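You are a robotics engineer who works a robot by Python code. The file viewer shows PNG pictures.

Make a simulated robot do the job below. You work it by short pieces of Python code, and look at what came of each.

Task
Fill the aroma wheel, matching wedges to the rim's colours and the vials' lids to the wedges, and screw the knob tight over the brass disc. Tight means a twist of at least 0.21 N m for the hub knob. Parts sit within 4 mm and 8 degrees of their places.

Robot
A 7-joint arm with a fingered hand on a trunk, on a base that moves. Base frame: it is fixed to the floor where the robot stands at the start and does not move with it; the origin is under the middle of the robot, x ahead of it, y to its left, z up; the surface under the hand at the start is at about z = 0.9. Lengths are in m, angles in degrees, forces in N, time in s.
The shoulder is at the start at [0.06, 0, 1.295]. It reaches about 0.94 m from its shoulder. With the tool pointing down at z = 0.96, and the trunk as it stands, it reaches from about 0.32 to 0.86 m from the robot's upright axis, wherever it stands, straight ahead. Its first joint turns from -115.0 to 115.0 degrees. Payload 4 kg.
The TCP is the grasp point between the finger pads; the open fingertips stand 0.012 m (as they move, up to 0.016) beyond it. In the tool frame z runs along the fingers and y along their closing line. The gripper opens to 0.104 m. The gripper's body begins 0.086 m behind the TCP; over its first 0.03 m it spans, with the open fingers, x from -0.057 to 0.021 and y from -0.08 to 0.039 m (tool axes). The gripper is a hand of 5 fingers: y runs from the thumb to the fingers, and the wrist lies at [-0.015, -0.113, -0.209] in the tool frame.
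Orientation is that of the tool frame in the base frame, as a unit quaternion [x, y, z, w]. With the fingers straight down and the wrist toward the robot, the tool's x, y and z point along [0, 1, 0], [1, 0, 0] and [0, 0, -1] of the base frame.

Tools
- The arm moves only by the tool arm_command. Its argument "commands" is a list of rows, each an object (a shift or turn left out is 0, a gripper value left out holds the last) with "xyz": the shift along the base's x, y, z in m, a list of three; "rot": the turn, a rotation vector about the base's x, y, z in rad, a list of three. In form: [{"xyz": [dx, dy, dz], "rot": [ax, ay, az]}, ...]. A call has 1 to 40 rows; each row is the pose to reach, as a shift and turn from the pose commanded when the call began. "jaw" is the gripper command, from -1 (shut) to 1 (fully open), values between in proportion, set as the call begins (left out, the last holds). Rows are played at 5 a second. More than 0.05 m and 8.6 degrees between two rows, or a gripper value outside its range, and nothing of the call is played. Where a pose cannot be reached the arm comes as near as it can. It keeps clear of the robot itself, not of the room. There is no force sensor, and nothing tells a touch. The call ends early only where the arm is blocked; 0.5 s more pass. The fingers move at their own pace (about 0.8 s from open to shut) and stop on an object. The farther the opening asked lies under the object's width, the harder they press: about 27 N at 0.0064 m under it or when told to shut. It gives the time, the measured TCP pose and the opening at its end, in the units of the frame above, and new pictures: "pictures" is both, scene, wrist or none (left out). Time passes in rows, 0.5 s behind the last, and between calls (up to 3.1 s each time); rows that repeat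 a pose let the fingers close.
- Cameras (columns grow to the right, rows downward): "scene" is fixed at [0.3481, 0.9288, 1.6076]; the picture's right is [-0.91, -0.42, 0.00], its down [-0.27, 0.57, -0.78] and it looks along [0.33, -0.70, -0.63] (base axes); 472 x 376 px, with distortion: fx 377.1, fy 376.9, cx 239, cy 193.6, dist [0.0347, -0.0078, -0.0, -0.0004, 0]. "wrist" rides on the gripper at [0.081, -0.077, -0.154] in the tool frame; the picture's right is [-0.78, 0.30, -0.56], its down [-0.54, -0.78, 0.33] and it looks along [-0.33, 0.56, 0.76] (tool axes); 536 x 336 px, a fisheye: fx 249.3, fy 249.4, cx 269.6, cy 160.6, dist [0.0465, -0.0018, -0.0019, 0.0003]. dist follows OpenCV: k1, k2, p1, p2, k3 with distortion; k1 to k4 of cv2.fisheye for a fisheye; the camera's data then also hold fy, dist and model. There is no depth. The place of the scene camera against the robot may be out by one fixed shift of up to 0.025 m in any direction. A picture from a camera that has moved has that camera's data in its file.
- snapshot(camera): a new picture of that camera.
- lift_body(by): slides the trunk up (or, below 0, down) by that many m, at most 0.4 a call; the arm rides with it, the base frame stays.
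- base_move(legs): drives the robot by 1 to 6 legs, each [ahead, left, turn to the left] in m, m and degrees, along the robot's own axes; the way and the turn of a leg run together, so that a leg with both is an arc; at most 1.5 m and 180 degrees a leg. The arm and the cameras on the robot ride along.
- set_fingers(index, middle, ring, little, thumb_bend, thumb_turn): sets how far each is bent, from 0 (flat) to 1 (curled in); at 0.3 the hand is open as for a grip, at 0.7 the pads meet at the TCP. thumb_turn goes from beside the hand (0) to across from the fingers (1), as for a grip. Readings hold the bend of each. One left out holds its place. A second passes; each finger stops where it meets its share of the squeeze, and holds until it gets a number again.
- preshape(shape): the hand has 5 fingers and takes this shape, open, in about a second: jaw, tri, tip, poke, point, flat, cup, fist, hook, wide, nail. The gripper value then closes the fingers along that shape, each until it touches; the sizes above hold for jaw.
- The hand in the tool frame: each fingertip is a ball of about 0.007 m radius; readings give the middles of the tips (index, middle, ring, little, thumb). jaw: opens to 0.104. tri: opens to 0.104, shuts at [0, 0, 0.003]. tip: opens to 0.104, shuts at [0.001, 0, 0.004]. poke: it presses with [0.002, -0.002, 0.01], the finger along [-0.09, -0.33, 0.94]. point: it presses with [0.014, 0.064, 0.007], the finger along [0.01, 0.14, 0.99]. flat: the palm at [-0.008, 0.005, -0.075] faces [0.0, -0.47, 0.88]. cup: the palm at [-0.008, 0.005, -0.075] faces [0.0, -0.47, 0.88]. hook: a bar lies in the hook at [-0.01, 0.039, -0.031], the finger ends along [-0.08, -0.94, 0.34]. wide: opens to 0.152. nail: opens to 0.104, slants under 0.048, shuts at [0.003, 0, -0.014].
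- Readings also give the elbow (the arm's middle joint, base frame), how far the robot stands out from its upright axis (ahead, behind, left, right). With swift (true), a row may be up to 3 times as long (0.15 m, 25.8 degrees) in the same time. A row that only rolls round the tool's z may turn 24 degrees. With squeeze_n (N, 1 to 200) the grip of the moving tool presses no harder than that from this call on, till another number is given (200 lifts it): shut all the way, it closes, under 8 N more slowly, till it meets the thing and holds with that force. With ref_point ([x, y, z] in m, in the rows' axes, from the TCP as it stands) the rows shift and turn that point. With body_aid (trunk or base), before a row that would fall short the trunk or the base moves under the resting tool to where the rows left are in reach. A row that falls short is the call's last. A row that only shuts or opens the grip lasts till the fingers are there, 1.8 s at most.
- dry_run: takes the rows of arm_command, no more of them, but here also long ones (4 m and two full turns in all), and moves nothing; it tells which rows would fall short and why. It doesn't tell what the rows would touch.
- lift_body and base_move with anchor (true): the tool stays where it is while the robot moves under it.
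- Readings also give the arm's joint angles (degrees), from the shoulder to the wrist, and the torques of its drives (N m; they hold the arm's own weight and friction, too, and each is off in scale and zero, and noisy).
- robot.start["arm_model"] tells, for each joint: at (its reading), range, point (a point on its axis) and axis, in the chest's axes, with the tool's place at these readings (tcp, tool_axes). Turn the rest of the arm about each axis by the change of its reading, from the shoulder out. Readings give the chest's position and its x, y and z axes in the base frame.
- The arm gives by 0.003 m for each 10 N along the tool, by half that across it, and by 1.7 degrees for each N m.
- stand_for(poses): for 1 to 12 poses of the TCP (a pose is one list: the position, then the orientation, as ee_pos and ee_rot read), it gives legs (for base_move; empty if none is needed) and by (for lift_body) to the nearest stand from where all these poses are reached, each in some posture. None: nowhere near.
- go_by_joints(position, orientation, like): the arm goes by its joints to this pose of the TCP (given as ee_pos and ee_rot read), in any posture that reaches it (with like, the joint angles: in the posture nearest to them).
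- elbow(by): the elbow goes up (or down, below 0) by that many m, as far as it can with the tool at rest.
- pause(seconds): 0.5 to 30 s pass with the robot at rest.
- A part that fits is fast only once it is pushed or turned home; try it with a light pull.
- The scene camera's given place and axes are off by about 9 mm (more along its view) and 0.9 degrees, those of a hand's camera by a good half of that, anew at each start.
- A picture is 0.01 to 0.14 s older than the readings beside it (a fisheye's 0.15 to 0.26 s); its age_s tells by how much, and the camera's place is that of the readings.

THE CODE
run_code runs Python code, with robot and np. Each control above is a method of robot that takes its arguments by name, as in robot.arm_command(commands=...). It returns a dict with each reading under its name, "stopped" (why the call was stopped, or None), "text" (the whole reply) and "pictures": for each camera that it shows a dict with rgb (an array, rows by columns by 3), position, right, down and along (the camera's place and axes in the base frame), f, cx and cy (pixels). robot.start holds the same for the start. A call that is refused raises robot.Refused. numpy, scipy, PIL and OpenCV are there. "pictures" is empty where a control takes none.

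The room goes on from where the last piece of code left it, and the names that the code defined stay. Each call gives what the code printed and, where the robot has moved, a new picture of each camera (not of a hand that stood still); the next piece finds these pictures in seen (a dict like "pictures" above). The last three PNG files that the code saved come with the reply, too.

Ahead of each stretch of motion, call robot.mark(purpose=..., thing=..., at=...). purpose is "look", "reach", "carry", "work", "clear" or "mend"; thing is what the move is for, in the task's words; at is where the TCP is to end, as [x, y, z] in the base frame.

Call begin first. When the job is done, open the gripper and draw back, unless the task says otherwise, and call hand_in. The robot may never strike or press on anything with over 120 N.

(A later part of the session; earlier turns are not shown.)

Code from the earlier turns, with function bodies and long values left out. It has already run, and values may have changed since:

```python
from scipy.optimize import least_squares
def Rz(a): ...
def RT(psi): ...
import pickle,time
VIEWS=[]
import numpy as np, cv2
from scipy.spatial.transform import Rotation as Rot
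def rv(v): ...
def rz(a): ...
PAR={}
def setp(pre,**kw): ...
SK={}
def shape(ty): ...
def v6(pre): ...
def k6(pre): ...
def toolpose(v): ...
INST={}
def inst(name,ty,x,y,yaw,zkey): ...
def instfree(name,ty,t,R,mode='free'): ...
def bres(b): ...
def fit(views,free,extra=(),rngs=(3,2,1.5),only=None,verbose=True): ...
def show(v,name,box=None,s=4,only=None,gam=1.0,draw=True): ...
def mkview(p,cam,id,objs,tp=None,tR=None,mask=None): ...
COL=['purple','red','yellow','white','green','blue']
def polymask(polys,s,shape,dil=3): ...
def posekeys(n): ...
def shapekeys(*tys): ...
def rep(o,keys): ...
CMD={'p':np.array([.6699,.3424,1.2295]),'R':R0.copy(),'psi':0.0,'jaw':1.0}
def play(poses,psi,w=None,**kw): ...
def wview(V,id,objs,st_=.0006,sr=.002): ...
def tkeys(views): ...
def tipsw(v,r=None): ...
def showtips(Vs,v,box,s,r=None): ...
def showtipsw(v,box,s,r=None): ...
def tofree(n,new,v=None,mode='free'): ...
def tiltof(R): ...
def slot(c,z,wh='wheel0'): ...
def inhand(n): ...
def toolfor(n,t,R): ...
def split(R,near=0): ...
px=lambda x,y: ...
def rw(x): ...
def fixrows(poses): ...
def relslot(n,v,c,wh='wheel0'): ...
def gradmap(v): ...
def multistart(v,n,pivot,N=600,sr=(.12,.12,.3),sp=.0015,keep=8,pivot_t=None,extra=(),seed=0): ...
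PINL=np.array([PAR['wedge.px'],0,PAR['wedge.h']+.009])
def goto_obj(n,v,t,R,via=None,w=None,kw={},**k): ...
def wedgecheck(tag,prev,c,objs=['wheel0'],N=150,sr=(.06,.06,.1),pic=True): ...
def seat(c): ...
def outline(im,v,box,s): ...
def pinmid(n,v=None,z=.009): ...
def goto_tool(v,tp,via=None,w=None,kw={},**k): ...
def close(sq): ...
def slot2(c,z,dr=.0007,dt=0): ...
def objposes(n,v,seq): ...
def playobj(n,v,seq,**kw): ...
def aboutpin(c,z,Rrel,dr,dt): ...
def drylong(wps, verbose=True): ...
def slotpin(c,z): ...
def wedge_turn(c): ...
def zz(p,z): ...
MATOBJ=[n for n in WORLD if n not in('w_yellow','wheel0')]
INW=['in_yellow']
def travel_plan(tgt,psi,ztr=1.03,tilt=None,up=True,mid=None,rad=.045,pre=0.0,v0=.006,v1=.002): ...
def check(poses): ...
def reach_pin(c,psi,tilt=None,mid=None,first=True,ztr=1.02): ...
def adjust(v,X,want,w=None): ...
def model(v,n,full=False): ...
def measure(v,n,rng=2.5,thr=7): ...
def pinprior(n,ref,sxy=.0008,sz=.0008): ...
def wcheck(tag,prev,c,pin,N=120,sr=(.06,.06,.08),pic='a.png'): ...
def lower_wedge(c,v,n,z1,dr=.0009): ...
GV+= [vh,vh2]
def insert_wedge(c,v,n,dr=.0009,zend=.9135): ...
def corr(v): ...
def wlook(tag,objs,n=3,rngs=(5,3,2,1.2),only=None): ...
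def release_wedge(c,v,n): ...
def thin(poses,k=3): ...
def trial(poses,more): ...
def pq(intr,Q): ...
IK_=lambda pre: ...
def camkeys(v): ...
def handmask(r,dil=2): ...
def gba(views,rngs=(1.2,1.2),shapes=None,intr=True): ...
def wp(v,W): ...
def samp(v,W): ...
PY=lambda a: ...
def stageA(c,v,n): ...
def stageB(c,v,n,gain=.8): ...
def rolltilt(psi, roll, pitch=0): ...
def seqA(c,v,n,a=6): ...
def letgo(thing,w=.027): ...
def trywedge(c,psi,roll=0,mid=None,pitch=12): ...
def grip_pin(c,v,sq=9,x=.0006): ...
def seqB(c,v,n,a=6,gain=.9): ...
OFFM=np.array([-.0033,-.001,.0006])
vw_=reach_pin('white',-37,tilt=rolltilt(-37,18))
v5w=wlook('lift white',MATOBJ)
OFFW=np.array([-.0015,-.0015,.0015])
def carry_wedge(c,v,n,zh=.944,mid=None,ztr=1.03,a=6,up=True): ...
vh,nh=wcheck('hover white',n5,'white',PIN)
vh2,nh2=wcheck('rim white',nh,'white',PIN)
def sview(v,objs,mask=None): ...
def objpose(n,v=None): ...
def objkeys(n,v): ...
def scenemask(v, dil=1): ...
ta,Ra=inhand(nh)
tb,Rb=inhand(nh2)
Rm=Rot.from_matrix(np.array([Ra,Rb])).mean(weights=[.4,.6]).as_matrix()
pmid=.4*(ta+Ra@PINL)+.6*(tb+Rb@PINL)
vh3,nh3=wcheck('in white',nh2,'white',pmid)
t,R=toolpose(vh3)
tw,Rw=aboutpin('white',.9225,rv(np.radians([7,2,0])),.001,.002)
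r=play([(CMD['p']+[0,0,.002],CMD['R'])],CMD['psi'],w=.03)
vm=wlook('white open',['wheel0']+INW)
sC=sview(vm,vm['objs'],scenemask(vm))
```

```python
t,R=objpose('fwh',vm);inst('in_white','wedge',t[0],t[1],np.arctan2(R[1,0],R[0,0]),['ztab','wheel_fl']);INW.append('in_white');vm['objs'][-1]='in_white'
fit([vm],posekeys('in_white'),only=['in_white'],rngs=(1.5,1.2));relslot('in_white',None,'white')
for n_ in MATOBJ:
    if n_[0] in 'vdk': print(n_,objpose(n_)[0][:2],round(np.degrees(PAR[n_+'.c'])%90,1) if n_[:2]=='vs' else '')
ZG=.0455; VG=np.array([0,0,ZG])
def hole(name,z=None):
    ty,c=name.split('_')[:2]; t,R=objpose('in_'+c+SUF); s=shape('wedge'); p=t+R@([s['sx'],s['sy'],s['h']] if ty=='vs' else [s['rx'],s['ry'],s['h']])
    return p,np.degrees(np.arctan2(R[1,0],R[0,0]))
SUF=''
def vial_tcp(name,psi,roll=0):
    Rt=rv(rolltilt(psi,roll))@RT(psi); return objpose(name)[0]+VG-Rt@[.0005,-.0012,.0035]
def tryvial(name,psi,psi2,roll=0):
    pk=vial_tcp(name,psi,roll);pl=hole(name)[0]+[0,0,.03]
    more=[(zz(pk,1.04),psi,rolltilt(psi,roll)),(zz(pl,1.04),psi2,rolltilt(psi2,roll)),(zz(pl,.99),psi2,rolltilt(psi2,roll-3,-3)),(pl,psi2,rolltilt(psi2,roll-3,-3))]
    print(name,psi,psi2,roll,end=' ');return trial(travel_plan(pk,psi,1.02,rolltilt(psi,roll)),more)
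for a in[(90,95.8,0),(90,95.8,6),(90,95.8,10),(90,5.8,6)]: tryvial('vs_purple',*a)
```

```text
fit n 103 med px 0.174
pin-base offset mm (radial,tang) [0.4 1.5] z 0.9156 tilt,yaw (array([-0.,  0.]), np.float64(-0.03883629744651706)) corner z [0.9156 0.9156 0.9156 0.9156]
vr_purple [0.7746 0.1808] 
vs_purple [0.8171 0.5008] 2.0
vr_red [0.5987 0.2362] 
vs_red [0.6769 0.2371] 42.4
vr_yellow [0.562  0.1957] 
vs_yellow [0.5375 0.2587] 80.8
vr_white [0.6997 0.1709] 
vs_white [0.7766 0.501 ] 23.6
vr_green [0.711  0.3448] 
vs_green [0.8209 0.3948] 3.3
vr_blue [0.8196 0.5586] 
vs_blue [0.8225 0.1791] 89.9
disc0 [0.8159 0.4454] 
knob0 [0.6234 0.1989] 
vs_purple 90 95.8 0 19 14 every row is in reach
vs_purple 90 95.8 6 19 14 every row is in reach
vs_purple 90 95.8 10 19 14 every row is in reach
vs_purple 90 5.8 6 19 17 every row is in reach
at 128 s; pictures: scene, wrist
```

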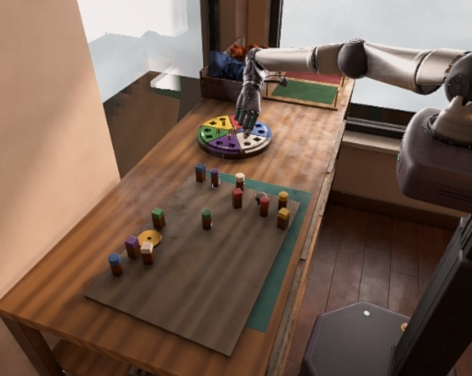

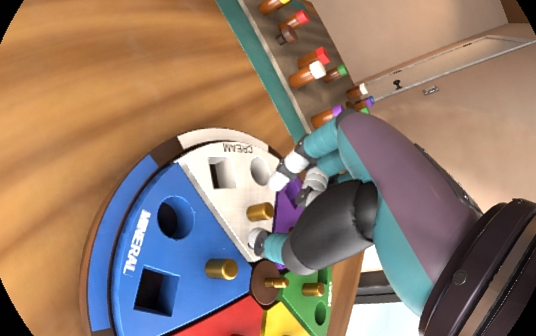

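```python
for vv in GV:
    vv['skip']=list(vv.get('skip',[]))+[n_ for n_ in vv['objs'] if INST[n_]['mode']=='hand']
t0=time.time();o=gba(GV,rngs=(1.5,1.2),intr=False);print(time.time()-t0)
for t in SK: rep(o,shapekeys(t))
for n_ in MATOBJ:
    if n_[0] in 'vdk': print(n_,objpose(n_)[0][:2],round(np.degrees(PAR[n_+'.c'])%90,1) if n_[:2]=='vs' else '')
for c in COL: relslot('in_'+c,None,c)
def vname(name):
    ty,c=name.split('_'); return c+(' square' if ty=='vs' else ' round')+' vial'
def face(name,near):
    a=np.degrees(PAR[name+'.c']); return (a-near+45)%90-45+near
def reach_vial(name,psi,roll=0,mid=None,w=.036,ztr=1.02):
    if name[:2]=='vs': psi=face(name,psi)
    pk=vial_tcp(name,psi,roll); robot.mark(purpose='reach',thing=vname(name),at=pk.tolist())
    poses=travel_plan(pk+[0,0,.004]-OFFM,psi,ztr,rolltilt(psi,roll),mid=mid,v0=.004); assert check(poses)
    r=play(poses,psi,w=w);print(r['joint angles'])
    v=wlook('at '+name,MATOBJ); fit([v],k6('T'+v['id'])+posekeys(name),extra=[mapprior(name)],rngs=(1.5,1.2),verbose=False)
    t,R=toolpose(v); print('off',t-CMD['p'],'vial in tool',R.T@(objpose(name)[0]+VG-t),'yaw',np.degrees(PAR[name+'.c'])%90); return v
def mapprior(name):
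    ks=posekeys(name); m=np.array([PAR[k] for k in ks]); sg=np.array([.0003,.0003,.02])[:len(ks)]
    return (lambda:(np.array([PAR[k] for k in ks])-m)/sg,ks)
OFFM=np.array([-.003,0,.001])
v=reach_vial('vs_purple',90,6)
show(v,'a.png',(100,90,340,330),5.5,gam=.7)
```

```text
fit n 17654 med px 0.199
he.x -0.0018(0.2)  he.y 0.0021(0.2)  he.z 0.0031(0.4)  he.a -0.0030(0.5)  he.b 0.0037(0.5)  he.c 0.0038(0.8)
zmat 0.9112(0.5)  ztab 0.9051(0.7)  wheel_fl 0.0099(0.6)  wheel0.x 0.8416(0.2)  wheel0.y -0.0908(0.2)  wheel0.c 0.6249(0.9)
wi.f -0.0013(0.0)  wi.cx -0.0038(0.0)  wi.cy -0.0012(0.0)  wi.k -0.0005(0.0)  wi.a 0.0005(0.0)  si.f -0.0012(0.0)  si.cx 0.0008(0.0)  si.cy -0.0086(0.0)  si.k 0.0041(0.0)  si.a 0.0004(0.0)
27.50526738166809
wedge.h 0.0196(0.1)  wedge.Ro 0.1143(0.1)  wedge.xi 0.0198(0.1)  wedge.rx 0.0894(0.1)  wedge.ry -0.0220(0.0)  wedge.rr 0.0126(0.0)  wedge.sx 0.0894(0.1)  wedge.sy 0.0220(0.0)  wedge.ss 0.0116(0.0)  wedge.sphi 0.0011(4.4)  wedge.px 0.0555(0.1)  wedge.pr 0.0063(0.0)  wedge.ph 0.0171(0.1)
vr.h 0.0535(0.1)  vr.lh 0.0146(0.1)  vr.l 0.0117(0.0)  vr.b 0.0114(0.1)
vs.h 0.0534(0.1)  vs.lh 0.0139(0.1)  vs.l 0.0107(0.0)  vs.b 0.0108(0.0)
disc.r 0.0289(0.1)  disc.h 0.0072(0.1)  disc.hr 0.0045(0.2)
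knob.r 0.0131(0.1)  knob.h 0.0288(0.3)  knob.lh 0.0143(0.6)  knob.b 0.0085(0.4)
mat.a 0.1691(0.1)  mat.b 0.2395(0.2)
wheel.Ro 0.1289(0.1)  wheel.Ri 0.1187(0.1)  wheel.h 0.0218(0.6)  wheel.ca 0.4195(0.2)  wheel.Rb 0.1298(0.3)  wheel.hr 0.0173(0.0)  wheel.hh 0.0279(0.6)  wheel.tr 0.0040(0.1)  wheel.th 0.0461(0.6)  wheel.sh 0.0199(0.3)  wheel.sw 0.0016(0.1)
vr_purple [0.7751 0.1801] 
vs_purple [0.8181 0.5002] 3.0
vr_red [0.5992 0.2358] 
vs_red [0.6774 0.2367] 42.3
vr_yellow [0.5623 0.1953] 
vs_yellow [0.5378 0.2585] 80.8
vr_white [0.7001 0.1704] 
vs_white [0.7774 0.5005] 23.8
vr_green [0.7116 0.3444] 
vs_green [0.8215 0.3943] 3.1
vr_blue [0.8205 0.5581] 
vs_blue [0.8231 0.1784] 89.8
disc0 [0.8165 0.445 ] 
knob0 [0.6238 0.1985] 
pin-base offset mm (radial,tang) [0.3 0.9] z 0.9151 tilt,yaw (array([-0.,  0.]), np.float64(-0.2118193822603631)) corner z [0.9151 0.9151 0.9151 0.9151]
pin-base offset mm (radial,tang) [-0.  -0.3] z 0.9151 tilt,yaw (array([-0.,  0.]), np.float64(-0.0013261632767527167)) corner z [0.9151 0.9151 0.9151 0.9151]
pin-base offset mm (radial,tang) [1.2 0.7] z 0.9151 tilt,yaw (array([-0.,  0.]), np.float64(0.0034552026877708716)) corner z [0.9151 0.9151 0.9151 0.9151]
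pin-base offset mm (radial,tang) [0.7 1.2] z 0.9151 tilt,yaw (array([-0.,  0.]), np.float64(0.002494469802266284)) corner z [0.9151 0.9151 0.9151 0.9151]
pin-base offset mm (radial,tang) [0.8 0.6] z 0.9151 tilt,yaw (array([-0.,  0.]), np.float64(0.20434893061901638)) corner z [0.9151 0.9151 0.9151 0.9151]
pin-base offset mm (radial,tang) [0.7 1.4] z 0.9151 tilt,yaw (array([-0.,  0.]), np.float64(-0.044138444747604304)) corner z [0.9151 0.9151 0.9151 0.9151]
t 132.8 rows 19 cmd [0.8211 0.5014 0.9632] psi 93.0 err mm [-1.4 -1.7  2.3] deg [-0.04 -0.2   0.11] w 0.0334 stopped None
[-6.5, 94.9, 71.7, 38.2, -47.0, 49.4, -66.7]
fit n 304 med px 0.341
off [-0.0019 -0.0023  0.0015] vial in tool [0.0019 0.0013 0.0079] yaw 1.9015000197561704
at 133 s; pictures: scene, wrist, a.png
```

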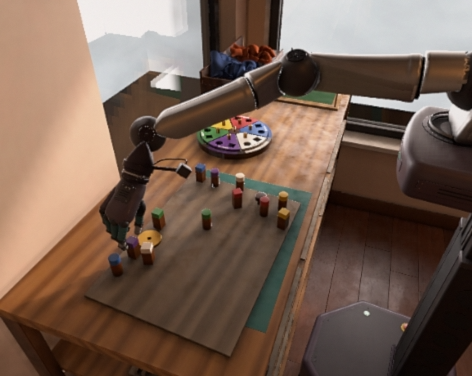

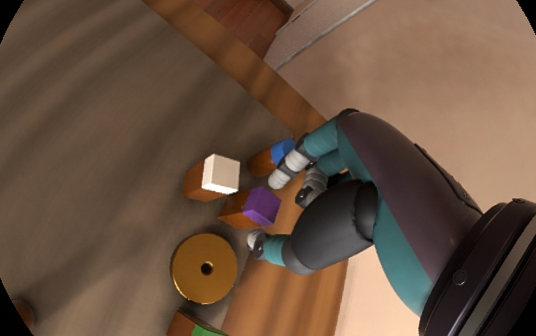

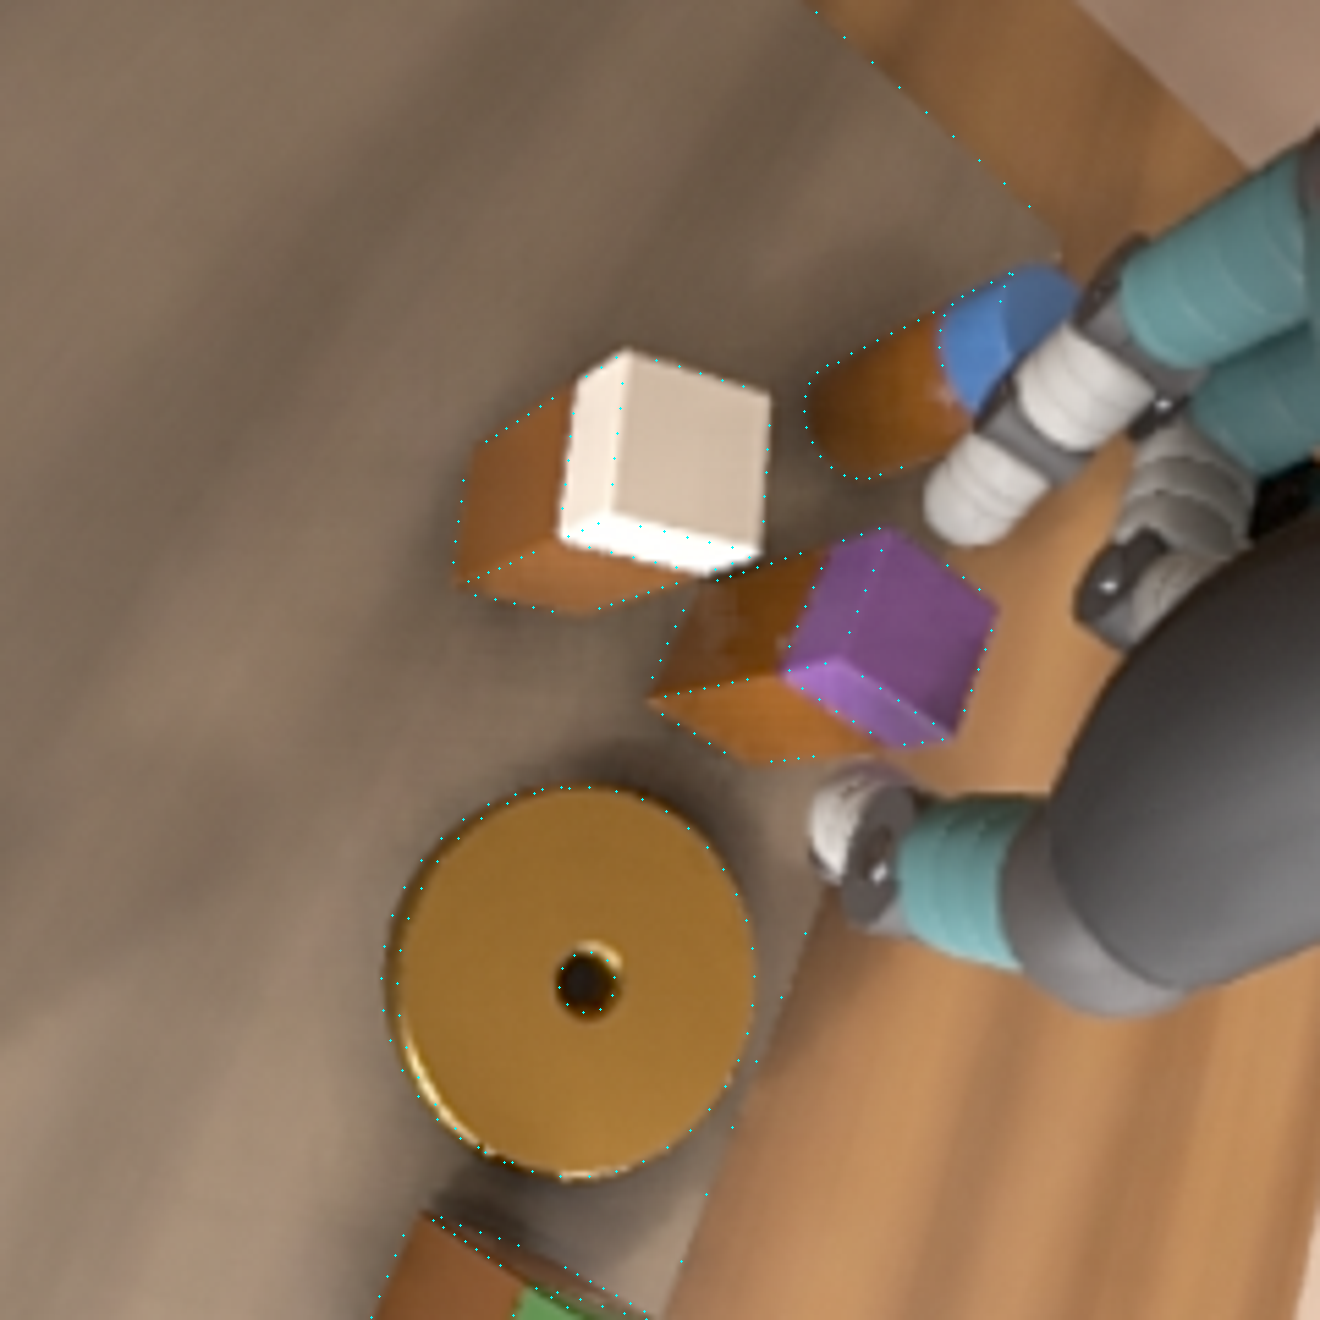

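```python
vv_=v
def rigid(names,dx,dy,da):
    c=np.array([PAR['wheel0.x'],PAR['wheel0.y']])
    for n_ in names:
        p=rz(da)[:2,:2]@(np.array([PAR[n_+'.x'],PAR[n_+'.y']])-c)+c+[dx,dy]; setp(n_,x=p[0],y=p[1],c=PAR[n_+'.c']+da)
def wheelshift(views,names):
    sav=dict(PAR); x=np.zeros(3)
    for it in range(3):
        B=[b for b in (measure(v,n_,1.5) for v in views for n_ in names) if b]; base=dict(PAR)
        def f(d):
            PAR.update(base); rigid(names,*d); return np.concatenate([bres(b)*b['w'] for b in B])
        o=least_squares(f,np.zeros(3),loss='cauchy',f_scale=.3,x_scale=[.001,.001,.01],diff_step=None,jac='3-point'); PAR.update(base); rigid(names,*o.x); x+=o.x
    PAR.update(sav); return x
names=['wheel0']+[n_ for n_ in INW if n_!='in_white']
topmask=polymask([[(150,90),(300,90),(300,128),(150,128)]],1,(376,472),0)
for V_ in (vw_['V'],v5w['V'],vv_['V']):
    s=mkview(V_['s'],'s','x',names,mask=topmask); d=wheelshift([s],names); print(d[:2]*1e3,np.degrees(d[2]))
s=mkview(vv_['V']['s'],'s','x',['wheel0']+INW);show(s,'a.png',(185,100,285,170),12)
```

```text
[ 0.8685 -0.2735] 0.17640281974923266
[ 1.1907 -0.5885] 0.2928906697696614
[ 0.6002 -0.0723] 0.13421645733235502
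at 133 s; pictures: a.png
```

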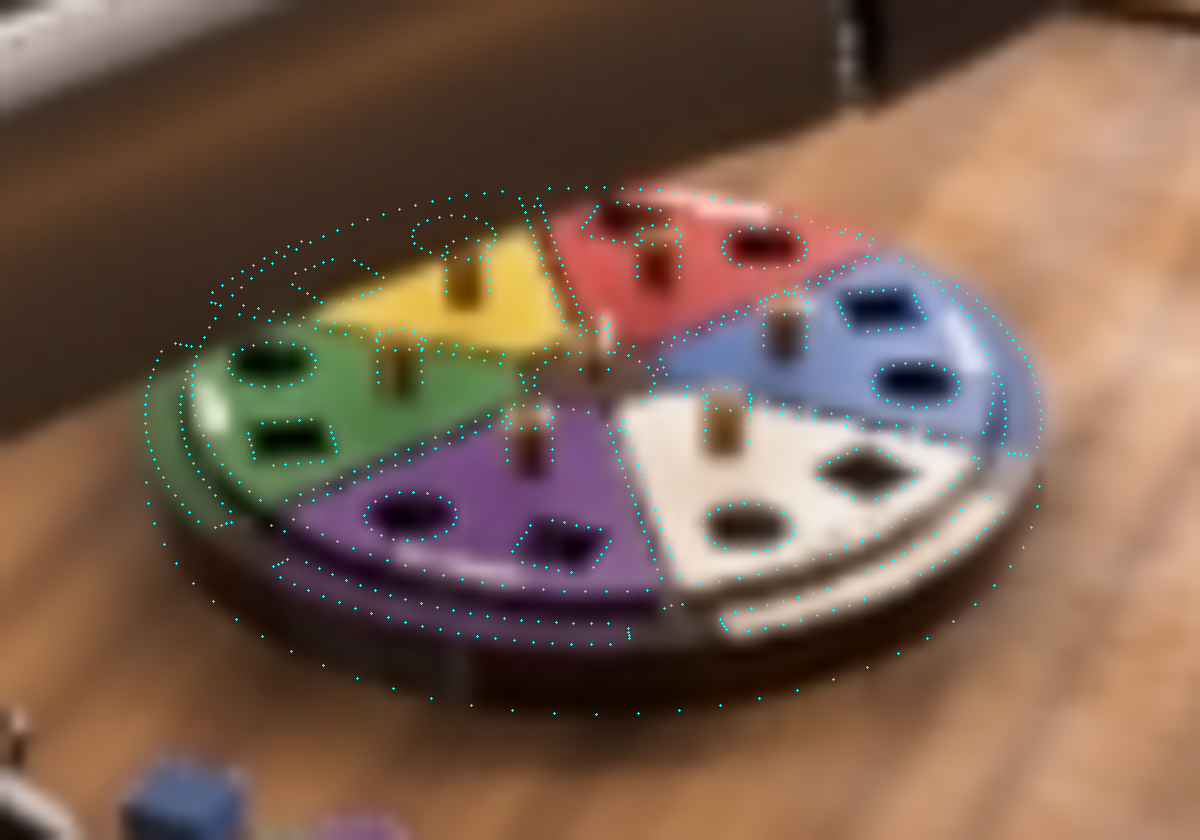

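```python
PLACED=[]
def grip_vial(name,v,sq=8):
    adjust(v,objpose(name)[0]+VG,[.0005,-.0012,.0035]); close(sq)
    MATOBJ.remove(name); m='g_'+name; ty=name[:2]
    inst(m,ty,PAR[name+'.x'],PAR[name+'.y'],PAR[name+'.c'],['zmat'])
    v2=wlook('grip '+name,MATOBJ+[m],only=MATOBJ); n='h'+v2['id']
    fit([v2],posekeys(m),only=[m],rngs=(3,2,1.5,1.2))
    tofree(m,n,v2,'hand'); th,Rh=inhand(n); vp=th+Rh@VG
    print('vial in tool',vp,'turned',np.degrees(PAR[m+'.c']-PAR[name+'.c']).round(1),'off',corr(v2)[0]); return v2,n,vp
v2,n,VP=grip_vial('vs_purple',vv_)
show(v2,'a.png',(190,150,310,270),10,gam=.7)
```

```text
t 133.5 rows 2 cmd [0.8201 0.5039 0.9587] psi 93.0 err mm [-0.5 -3.1  0.2] deg [-0.04 -0.2   0.11] w 0.0334 stopped None
t 135.2 rows 1 cmd [0.8201 0.5039 0.9587] psi 93.0 err mm [-0.6 -3.   0.1] deg [-0.04 -0.2   0.11] w 0.017 stopped None
[0.0004, 0.0144, 0.0042] [0.0002, -0.0178, 0.0027]
fit n 216 med px 0.289
fit n 38 med px 0.237
vial in tool [ 0.0004 -0.0012  0.0029] turned -0.3 off [-0.0017 -0.0024  0.0009]
at 135 s; pictures: scene, wrist, a.png
```

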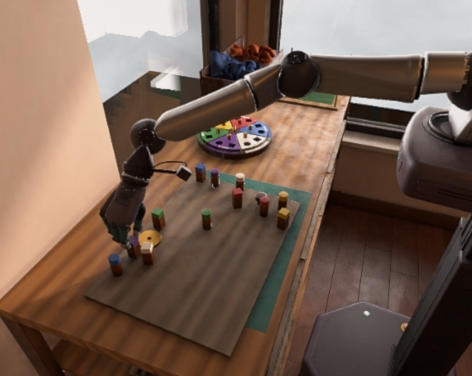

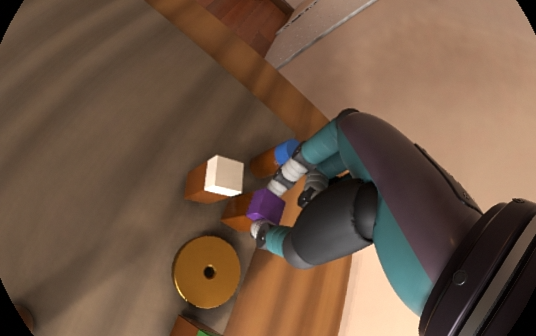

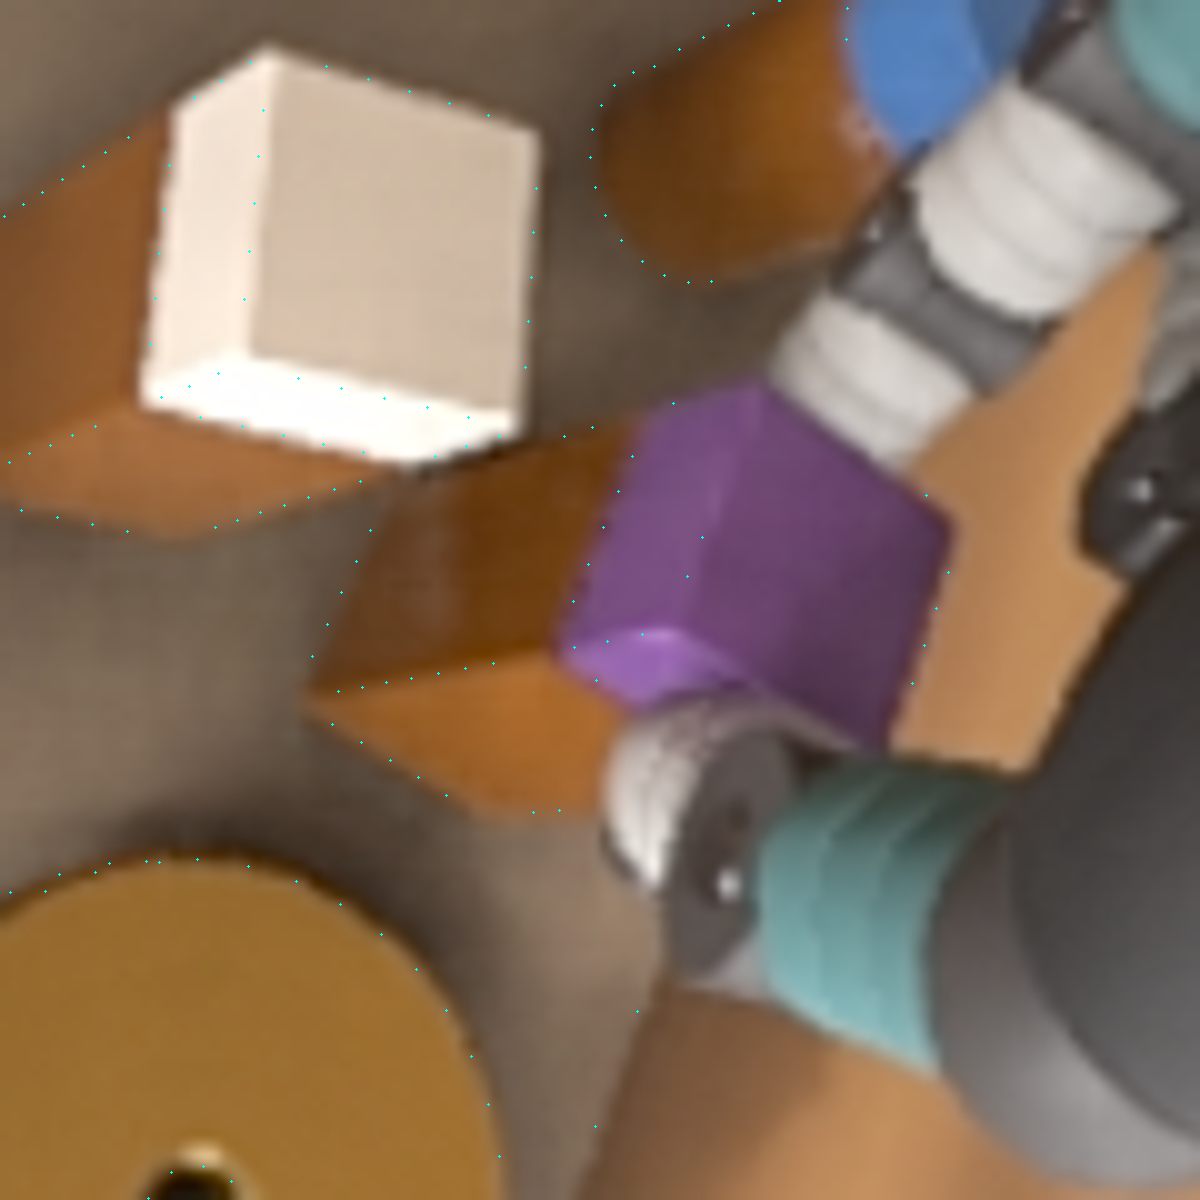

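```python
def vial_target(name,n,psi2,dz,d=(0,0)):
    # upright vial over its hole; yaw: a face in line with the hole (square) or whatever gives tool yaw psi2 (round)
    p,a=hole(name); th,Rh=inhand(n); s0,_=split(Rh.T)
    yaw=psi2-s0
    if name[:2]=='vs': yaw=a+90*np.round((yaw-a)/90)
    return p+[d[0],d[1],dz],Rz(yaw)
def carry_vial(name,n,psi2,dz=.007,mid=None,ztr=1.04):
    tt,Rt=toolfor(n,*vial_target(name,n,psi2,dz)); psi,tl=split(Rt,psi2)
    robot.mark(purpose='carry',thing=vname(name),at=(tt-[0,0,dz+.0196]).tolist())
    poses=travel_plan(tt-OFFW,psi,ztr,tl,mid=mid,v0=.01,rad=.04); assert check(poses)
    r=play(poses,psi);print(r['joint angles'])
def relhole(name,n,v):
    t,R=objpose(n,v); p,a=hole(name); e=t-p; tl,yw=tiltof(R); Rt=Rz(CMD['psi']); 
    out=dict(e=e,tilt=tl,yaw=(yw-a+45)%90-45 if name[:2]=='vs' else 0)
    print('bottom-hole mm',(e*1e3).round(2),'tilt',tl.round(1),'yaw %.1f'%out['yaw']); return out
def vcheck(tag,name,prev,vp,pic='a.png',N=60,sz=.0004):
    ty=name[:2]; n='vh%d'%len(VIEWS); instfree(n,ty,*inhand(prev),'hand'); objs=['wheel0']+INW+PLACED
    v=wlook(tag,objs+[n],only=objs); own='in_'+name.split('_')[1]
    multistart(v,n,VG,N=N,sr=(.04,.04,.04 if ty=='vs' else 0),keep=3,sp=.0004)
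    R00=inhand(prev)[1]
    pr=lambda:np.r_[(inhand(n)[0]+inhand(n)[1]@VG-vp)/[.0007,.0007,sz],Rot.from_matrix(R00.T@inhand(n)[1]).as_rotvec()/[.1,.1,.1 if ty=='vs' else .001]]
    o=fit([v],k6(n)+k6('T'+v['id'])+posekeys(own),extra=[(pr,k6(n)),wedgeprior(own)],rngs=(1.5,1.2,1.2)); v['rel']=relhole(name,n,v)
    print('tool-cmd',corr(v)[0],'vial in tool',inhand(n)[0]+inhand(n)[1]@VG,'tips',v['r']['fingertips'][0],v['r']['fingertips'][4])
    if pic: show(v,pic,(170,140,320,290),8,gam=.7)
    return v,n
def wedgeprior(own):
    ks=posekeys(own); m=np.array([PAR[k] for k in ks]); return (lambda:(np.array([PAR[k] for k in ks])-m)/[.0003,.0003,.004],ks)
OFFW=np.array([-.0018,-.001,.001])
carry_vial('vs_purple',n,5.8)
vh,nh=vcheck('hover','vs_purple',n,VP)
```

```text
t 139.7 rows 17 cmd [ 0.8129 -0.0027  0.9891] psi 7.1 err mm [-1.9 -2.4  0.5] deg [-0.08  0.07  0.21] w 0.017 stopped None
[22.3, 56.5, 11.0, 90.1, -42.5, -2.6, 14.5]
fit n 480 med px 0.228
scores [np.float64(20.5), np.float64(20.4), np.float64(20.1)]
fit n 518 med px 0.226
bottom-hole mm [-2.91 -2.63  7.  ] tilt [-1.4  2.2] yaw -0.3
tool-cmd [-0.0026 -0.003   0.0012] vial in tool [ 0.0011 -0.0018  0.0031] tips [0.0004, 0.0144, 0.0042] [0.0002, -0.0178, 0.0027]
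at 140 s; pictures: scene, wrist, a.png
```

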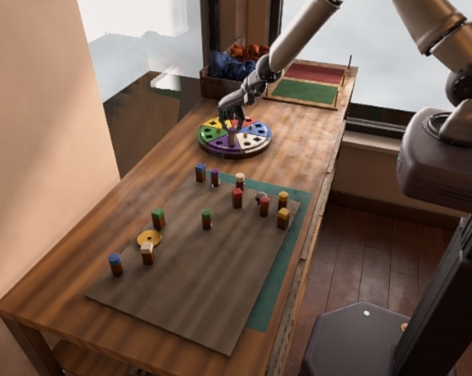

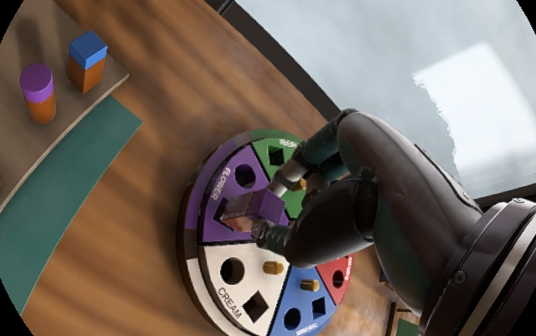

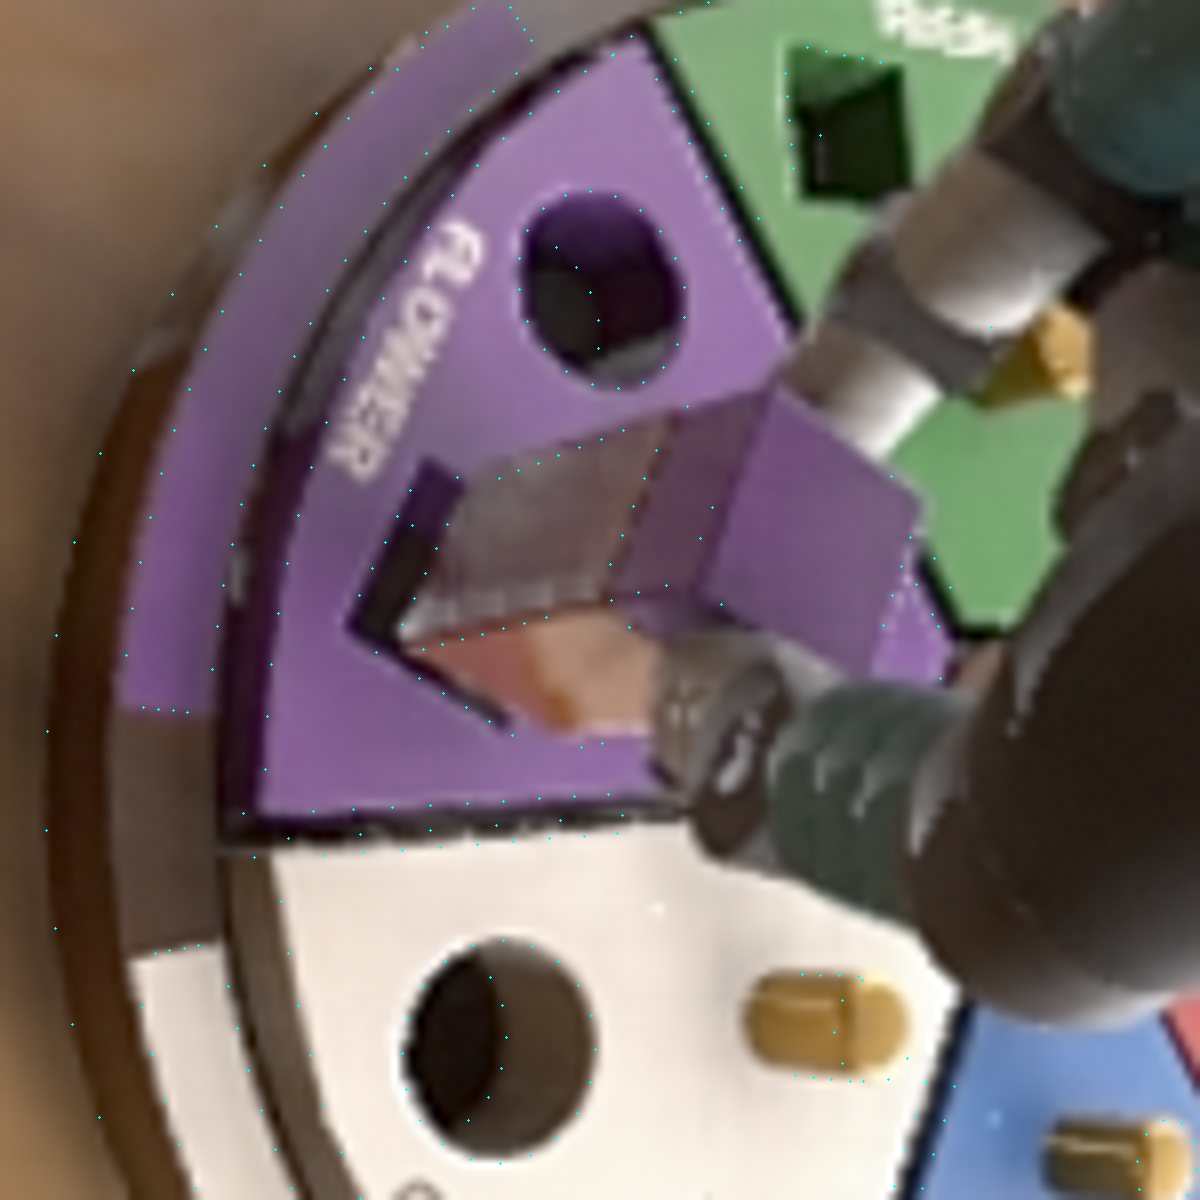

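```python
def vial_seq(name,n,dzs,d=(0,0)): return [vial_target(name,n,CMD['psi'],z,d) for z in dzs]
playobj(nh,vh,vial_seq('vs_purple',nh,[.0035,.0022]))
vh2,nh2=vcheck('low','vs_purple',nh,VP)
```

```text
t 140.5 rows 2 cmd [ 0.8139 -0.0013  0.9844] psi 7.2 err mm [-3.6 -0.2  0.6] deg [-0.03  0.24 -0.1 ] w 0.017 stopped None
fit n 432 med px 0.219
scores [np.float64(23.4), np.float64(21.2), np.float64(21.0)]
fit n 470 med px 0.215
bottom-hole mm [-1.86  6.41  1.83] tilt [5.7 2. ] yaw 2.5
tool-cmd [-0.0028 -0.001   0.0005] vial in tool [ 0.0009 -0.002   0.003 ] tips [0.0004, 0.0144, 0.0042] [0.0002, -0.0178, 0.0027]
at 141 s; pictures: scene, wrist, a.png
```

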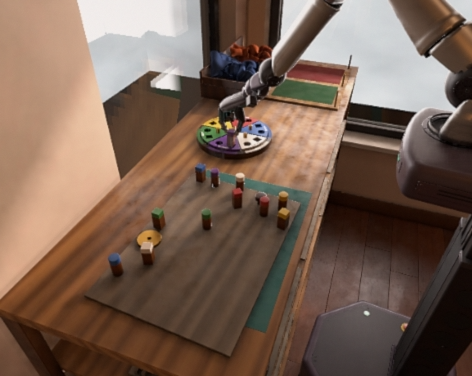

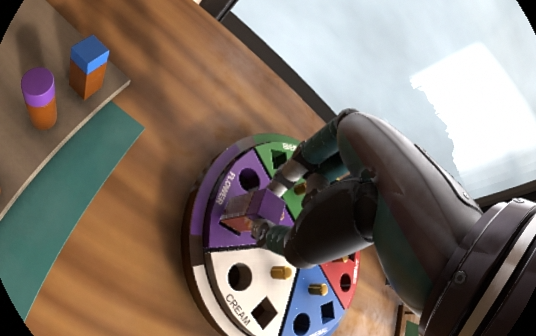

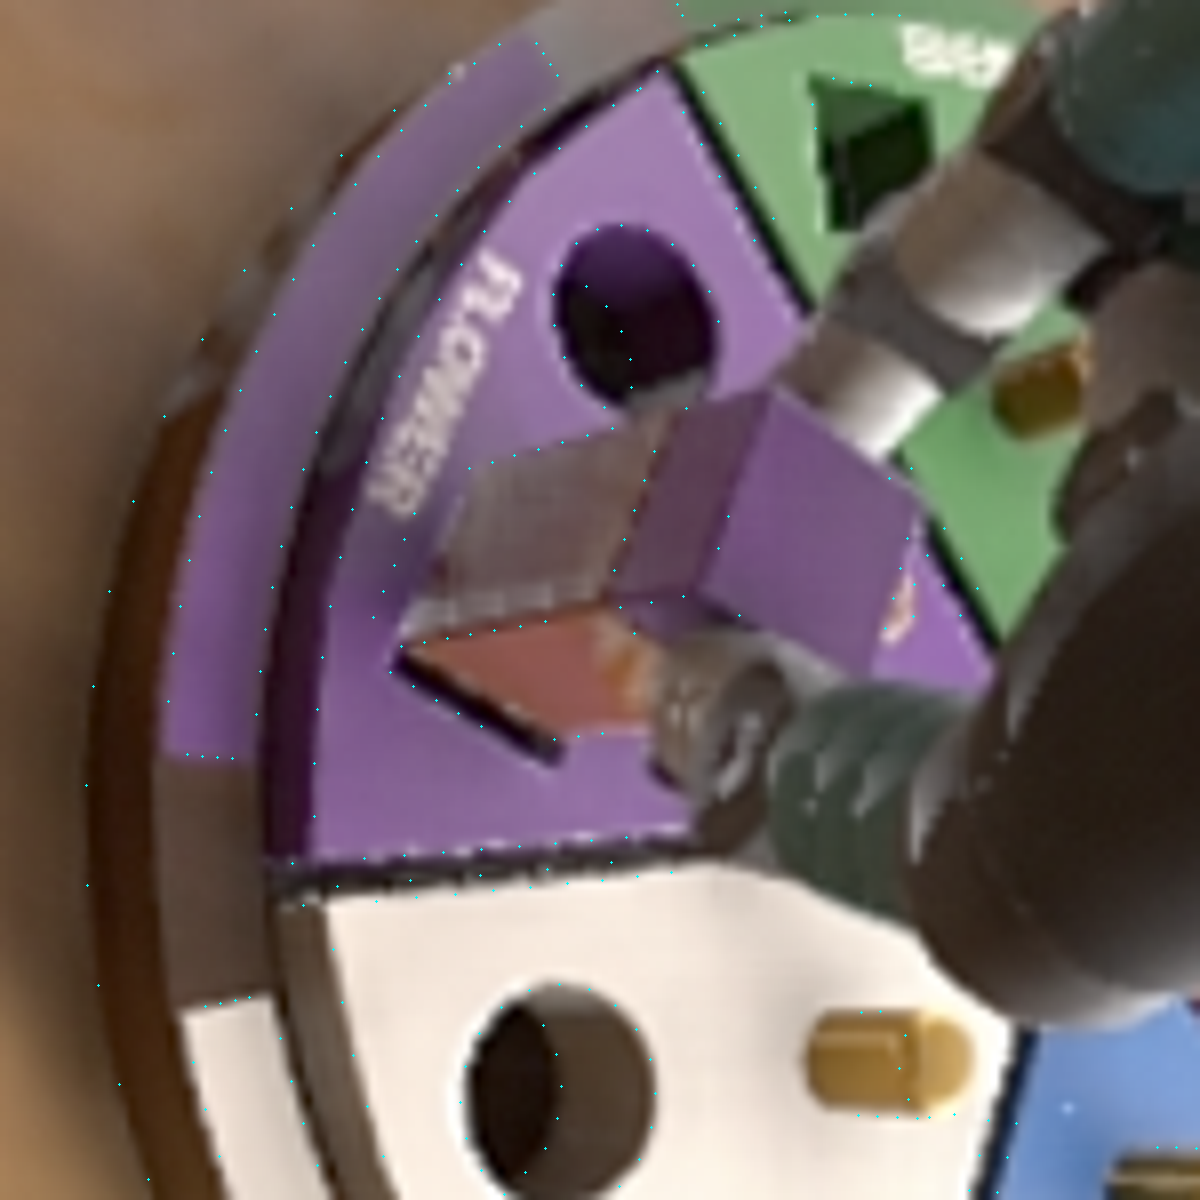

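```python
import inspect
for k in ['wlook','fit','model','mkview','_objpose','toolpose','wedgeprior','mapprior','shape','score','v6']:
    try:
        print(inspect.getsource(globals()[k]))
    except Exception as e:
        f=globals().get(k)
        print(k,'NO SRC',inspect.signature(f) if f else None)
print(v2['id'],vh['id'],vh2['id'],n,nh,nh2)
for a in (n,nh,nh2):
    t,R=inhand(a); print(a,t+R@VG,np.degrees(Rot.from_matrix(R@inhand(n)[1].T).as_rotvec()))
show(v2,'a.png',(170,110,340,290),6,gam=.7); show(vh,'b.png',(170,110,340,290),6,gam=.7); show(vh2,'c.png',(170,110,340,290),6,gam=.7)
```

```text
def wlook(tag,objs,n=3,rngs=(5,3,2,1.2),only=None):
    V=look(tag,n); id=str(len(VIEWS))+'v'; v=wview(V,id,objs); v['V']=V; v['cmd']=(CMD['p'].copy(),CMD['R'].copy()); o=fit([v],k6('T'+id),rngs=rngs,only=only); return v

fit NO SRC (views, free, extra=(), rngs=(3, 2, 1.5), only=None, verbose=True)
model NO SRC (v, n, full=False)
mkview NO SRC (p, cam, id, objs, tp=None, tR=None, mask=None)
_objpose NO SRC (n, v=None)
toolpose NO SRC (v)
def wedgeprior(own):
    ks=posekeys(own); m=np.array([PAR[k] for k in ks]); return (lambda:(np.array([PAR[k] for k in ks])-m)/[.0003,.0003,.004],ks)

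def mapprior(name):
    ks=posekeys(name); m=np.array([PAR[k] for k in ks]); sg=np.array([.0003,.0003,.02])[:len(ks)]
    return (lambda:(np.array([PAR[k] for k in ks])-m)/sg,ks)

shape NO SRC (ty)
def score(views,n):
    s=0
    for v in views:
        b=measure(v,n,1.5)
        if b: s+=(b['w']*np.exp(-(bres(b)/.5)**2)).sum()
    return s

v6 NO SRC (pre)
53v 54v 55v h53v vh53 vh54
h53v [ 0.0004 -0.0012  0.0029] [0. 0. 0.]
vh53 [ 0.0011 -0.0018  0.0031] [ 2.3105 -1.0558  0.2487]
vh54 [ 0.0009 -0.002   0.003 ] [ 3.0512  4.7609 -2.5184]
at 141 s; pictures: a.png, b.png, c.png
```

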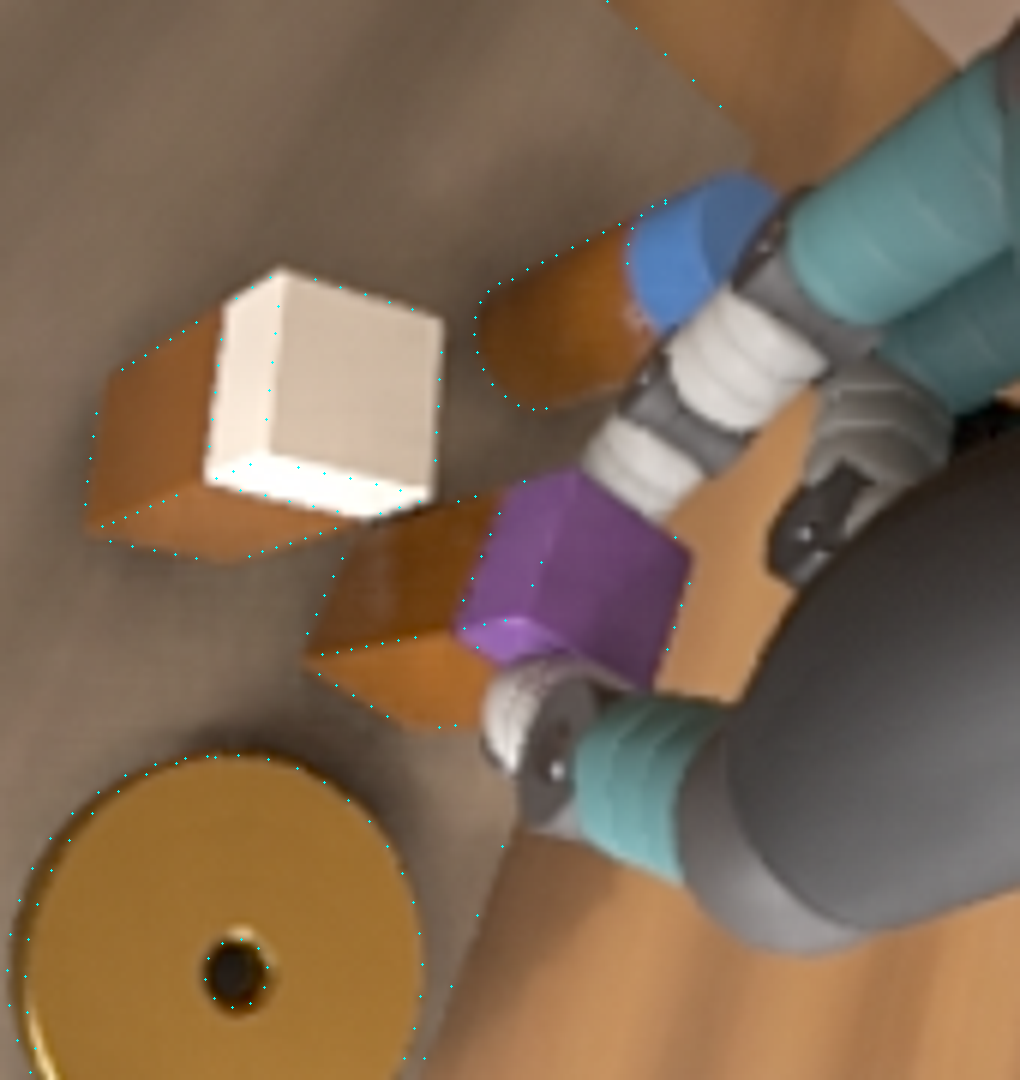

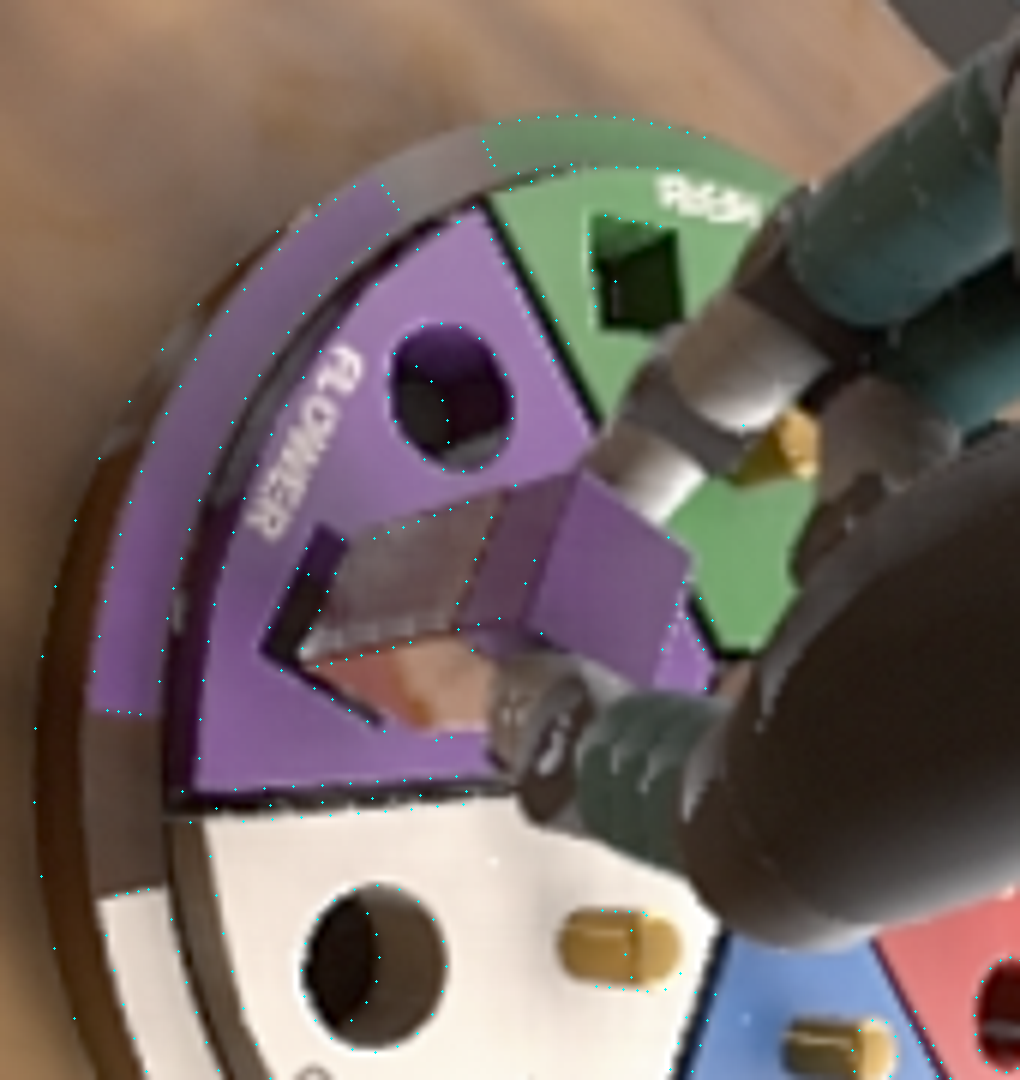

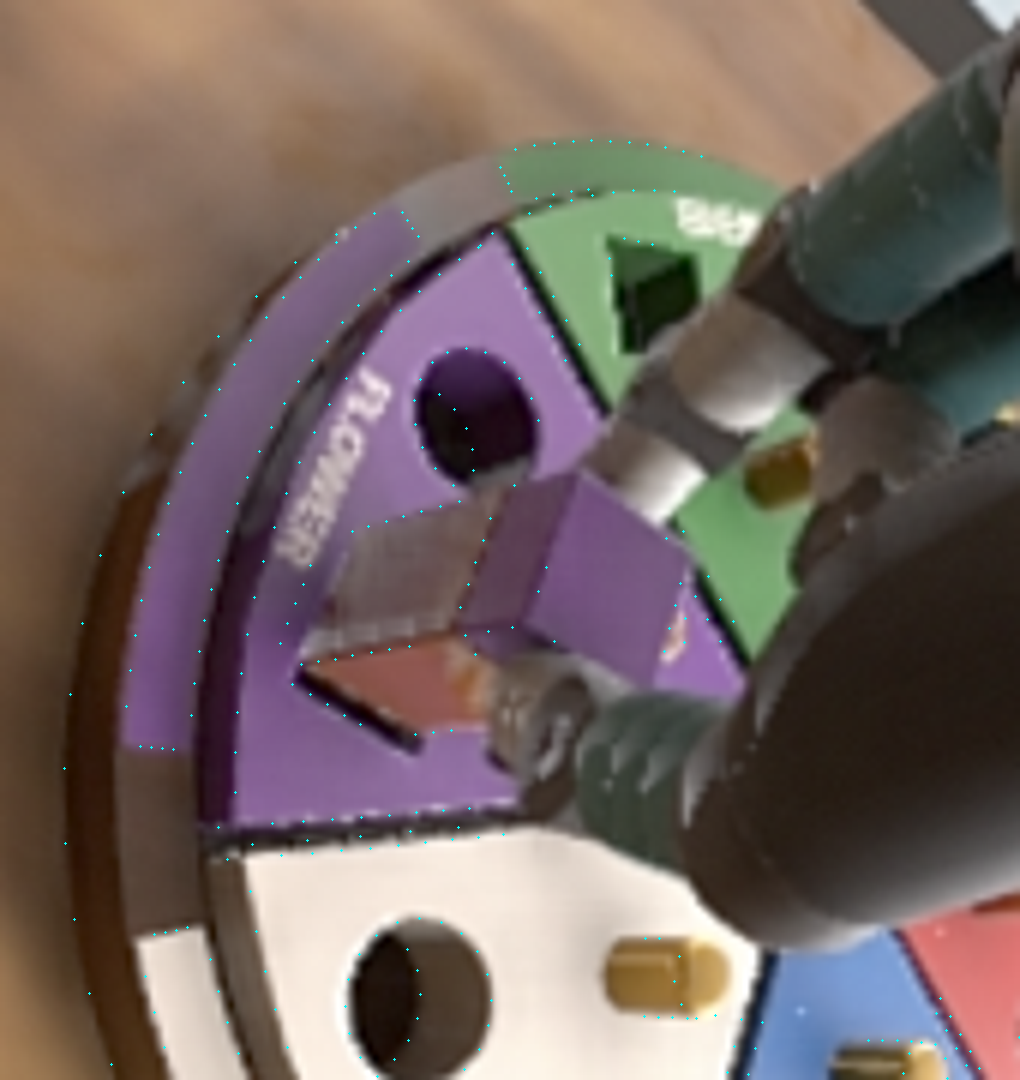

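```python
name='vs_purple'
for v_ in (vh,vh2):
    v_['objs']=[o for o in v_['objs'] if not o.startswith('vh')]+[n]
    fit([v_],k6('T'+v_['id']),only=['wheel0']+INW,rngs=(2,1.5,1.2))
    relhole(name,n,v_); print(corr(v_)[0],np.degrees(Rot.from_matrix(corr(v_)[1]).as_rotvec()))
show(vh,'b.png',(200,170,300,250),10,gam=.7); show(vh2,'c.png',(200,170,300,250),10,gam=.7); show(v2,'a.png',(200,170,300,250),10,gam=.7)
print(shape('vs'),shape('wedge'))
```

```text
fit n 480 med px 0.236
bottom-hole mm [-0.5  -2.12  7.12] tilt [-0.1  0.1] yaw 0.1
[-0.0026 -0.003   0.0011] [-0.0699  0.0608  0.2863]
fit n 434 med px 0.225
bottom-hole mm [2.1  2.66 1.75] tilt [ 1.4 -2. ] yaw 0.1
[-0.0028 -0.001   0.0005] [0.0606 0.1904 0.0182]
{'h': np.float64(0.05343667872598232), 'lh': np.float64(0.013903250118360529), 'l': np.float64(0.010713880865944592), 'b': np.float64(0.010762838876373956)} {'h': np.float64(0.019603487717797446), 'Ro': np.float64(0.11434209555468562), 'xi': np.float64(0.019846838200172693), 'g': 0.002, 'rx': np.float64(0.089387357689483), 'ry': np.float64(-0.022049668505275337), 'rr': np.float64(0.012606419531814118), 'sx': np.float64(0.08940063330419273), 'sy': np.float64(0.021978183633300577), 'ss': np.float64(0.011573948849744374), 'sphi': np.float64(0.001132750698929783), 'px': np.float64(0.05551475252366454), 'pr': np.float64(0.0062763959842987264), 'ph': np.float64(0.017071986807966885)}
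at 141 s; pictures: b.png, c.png, a.png
```

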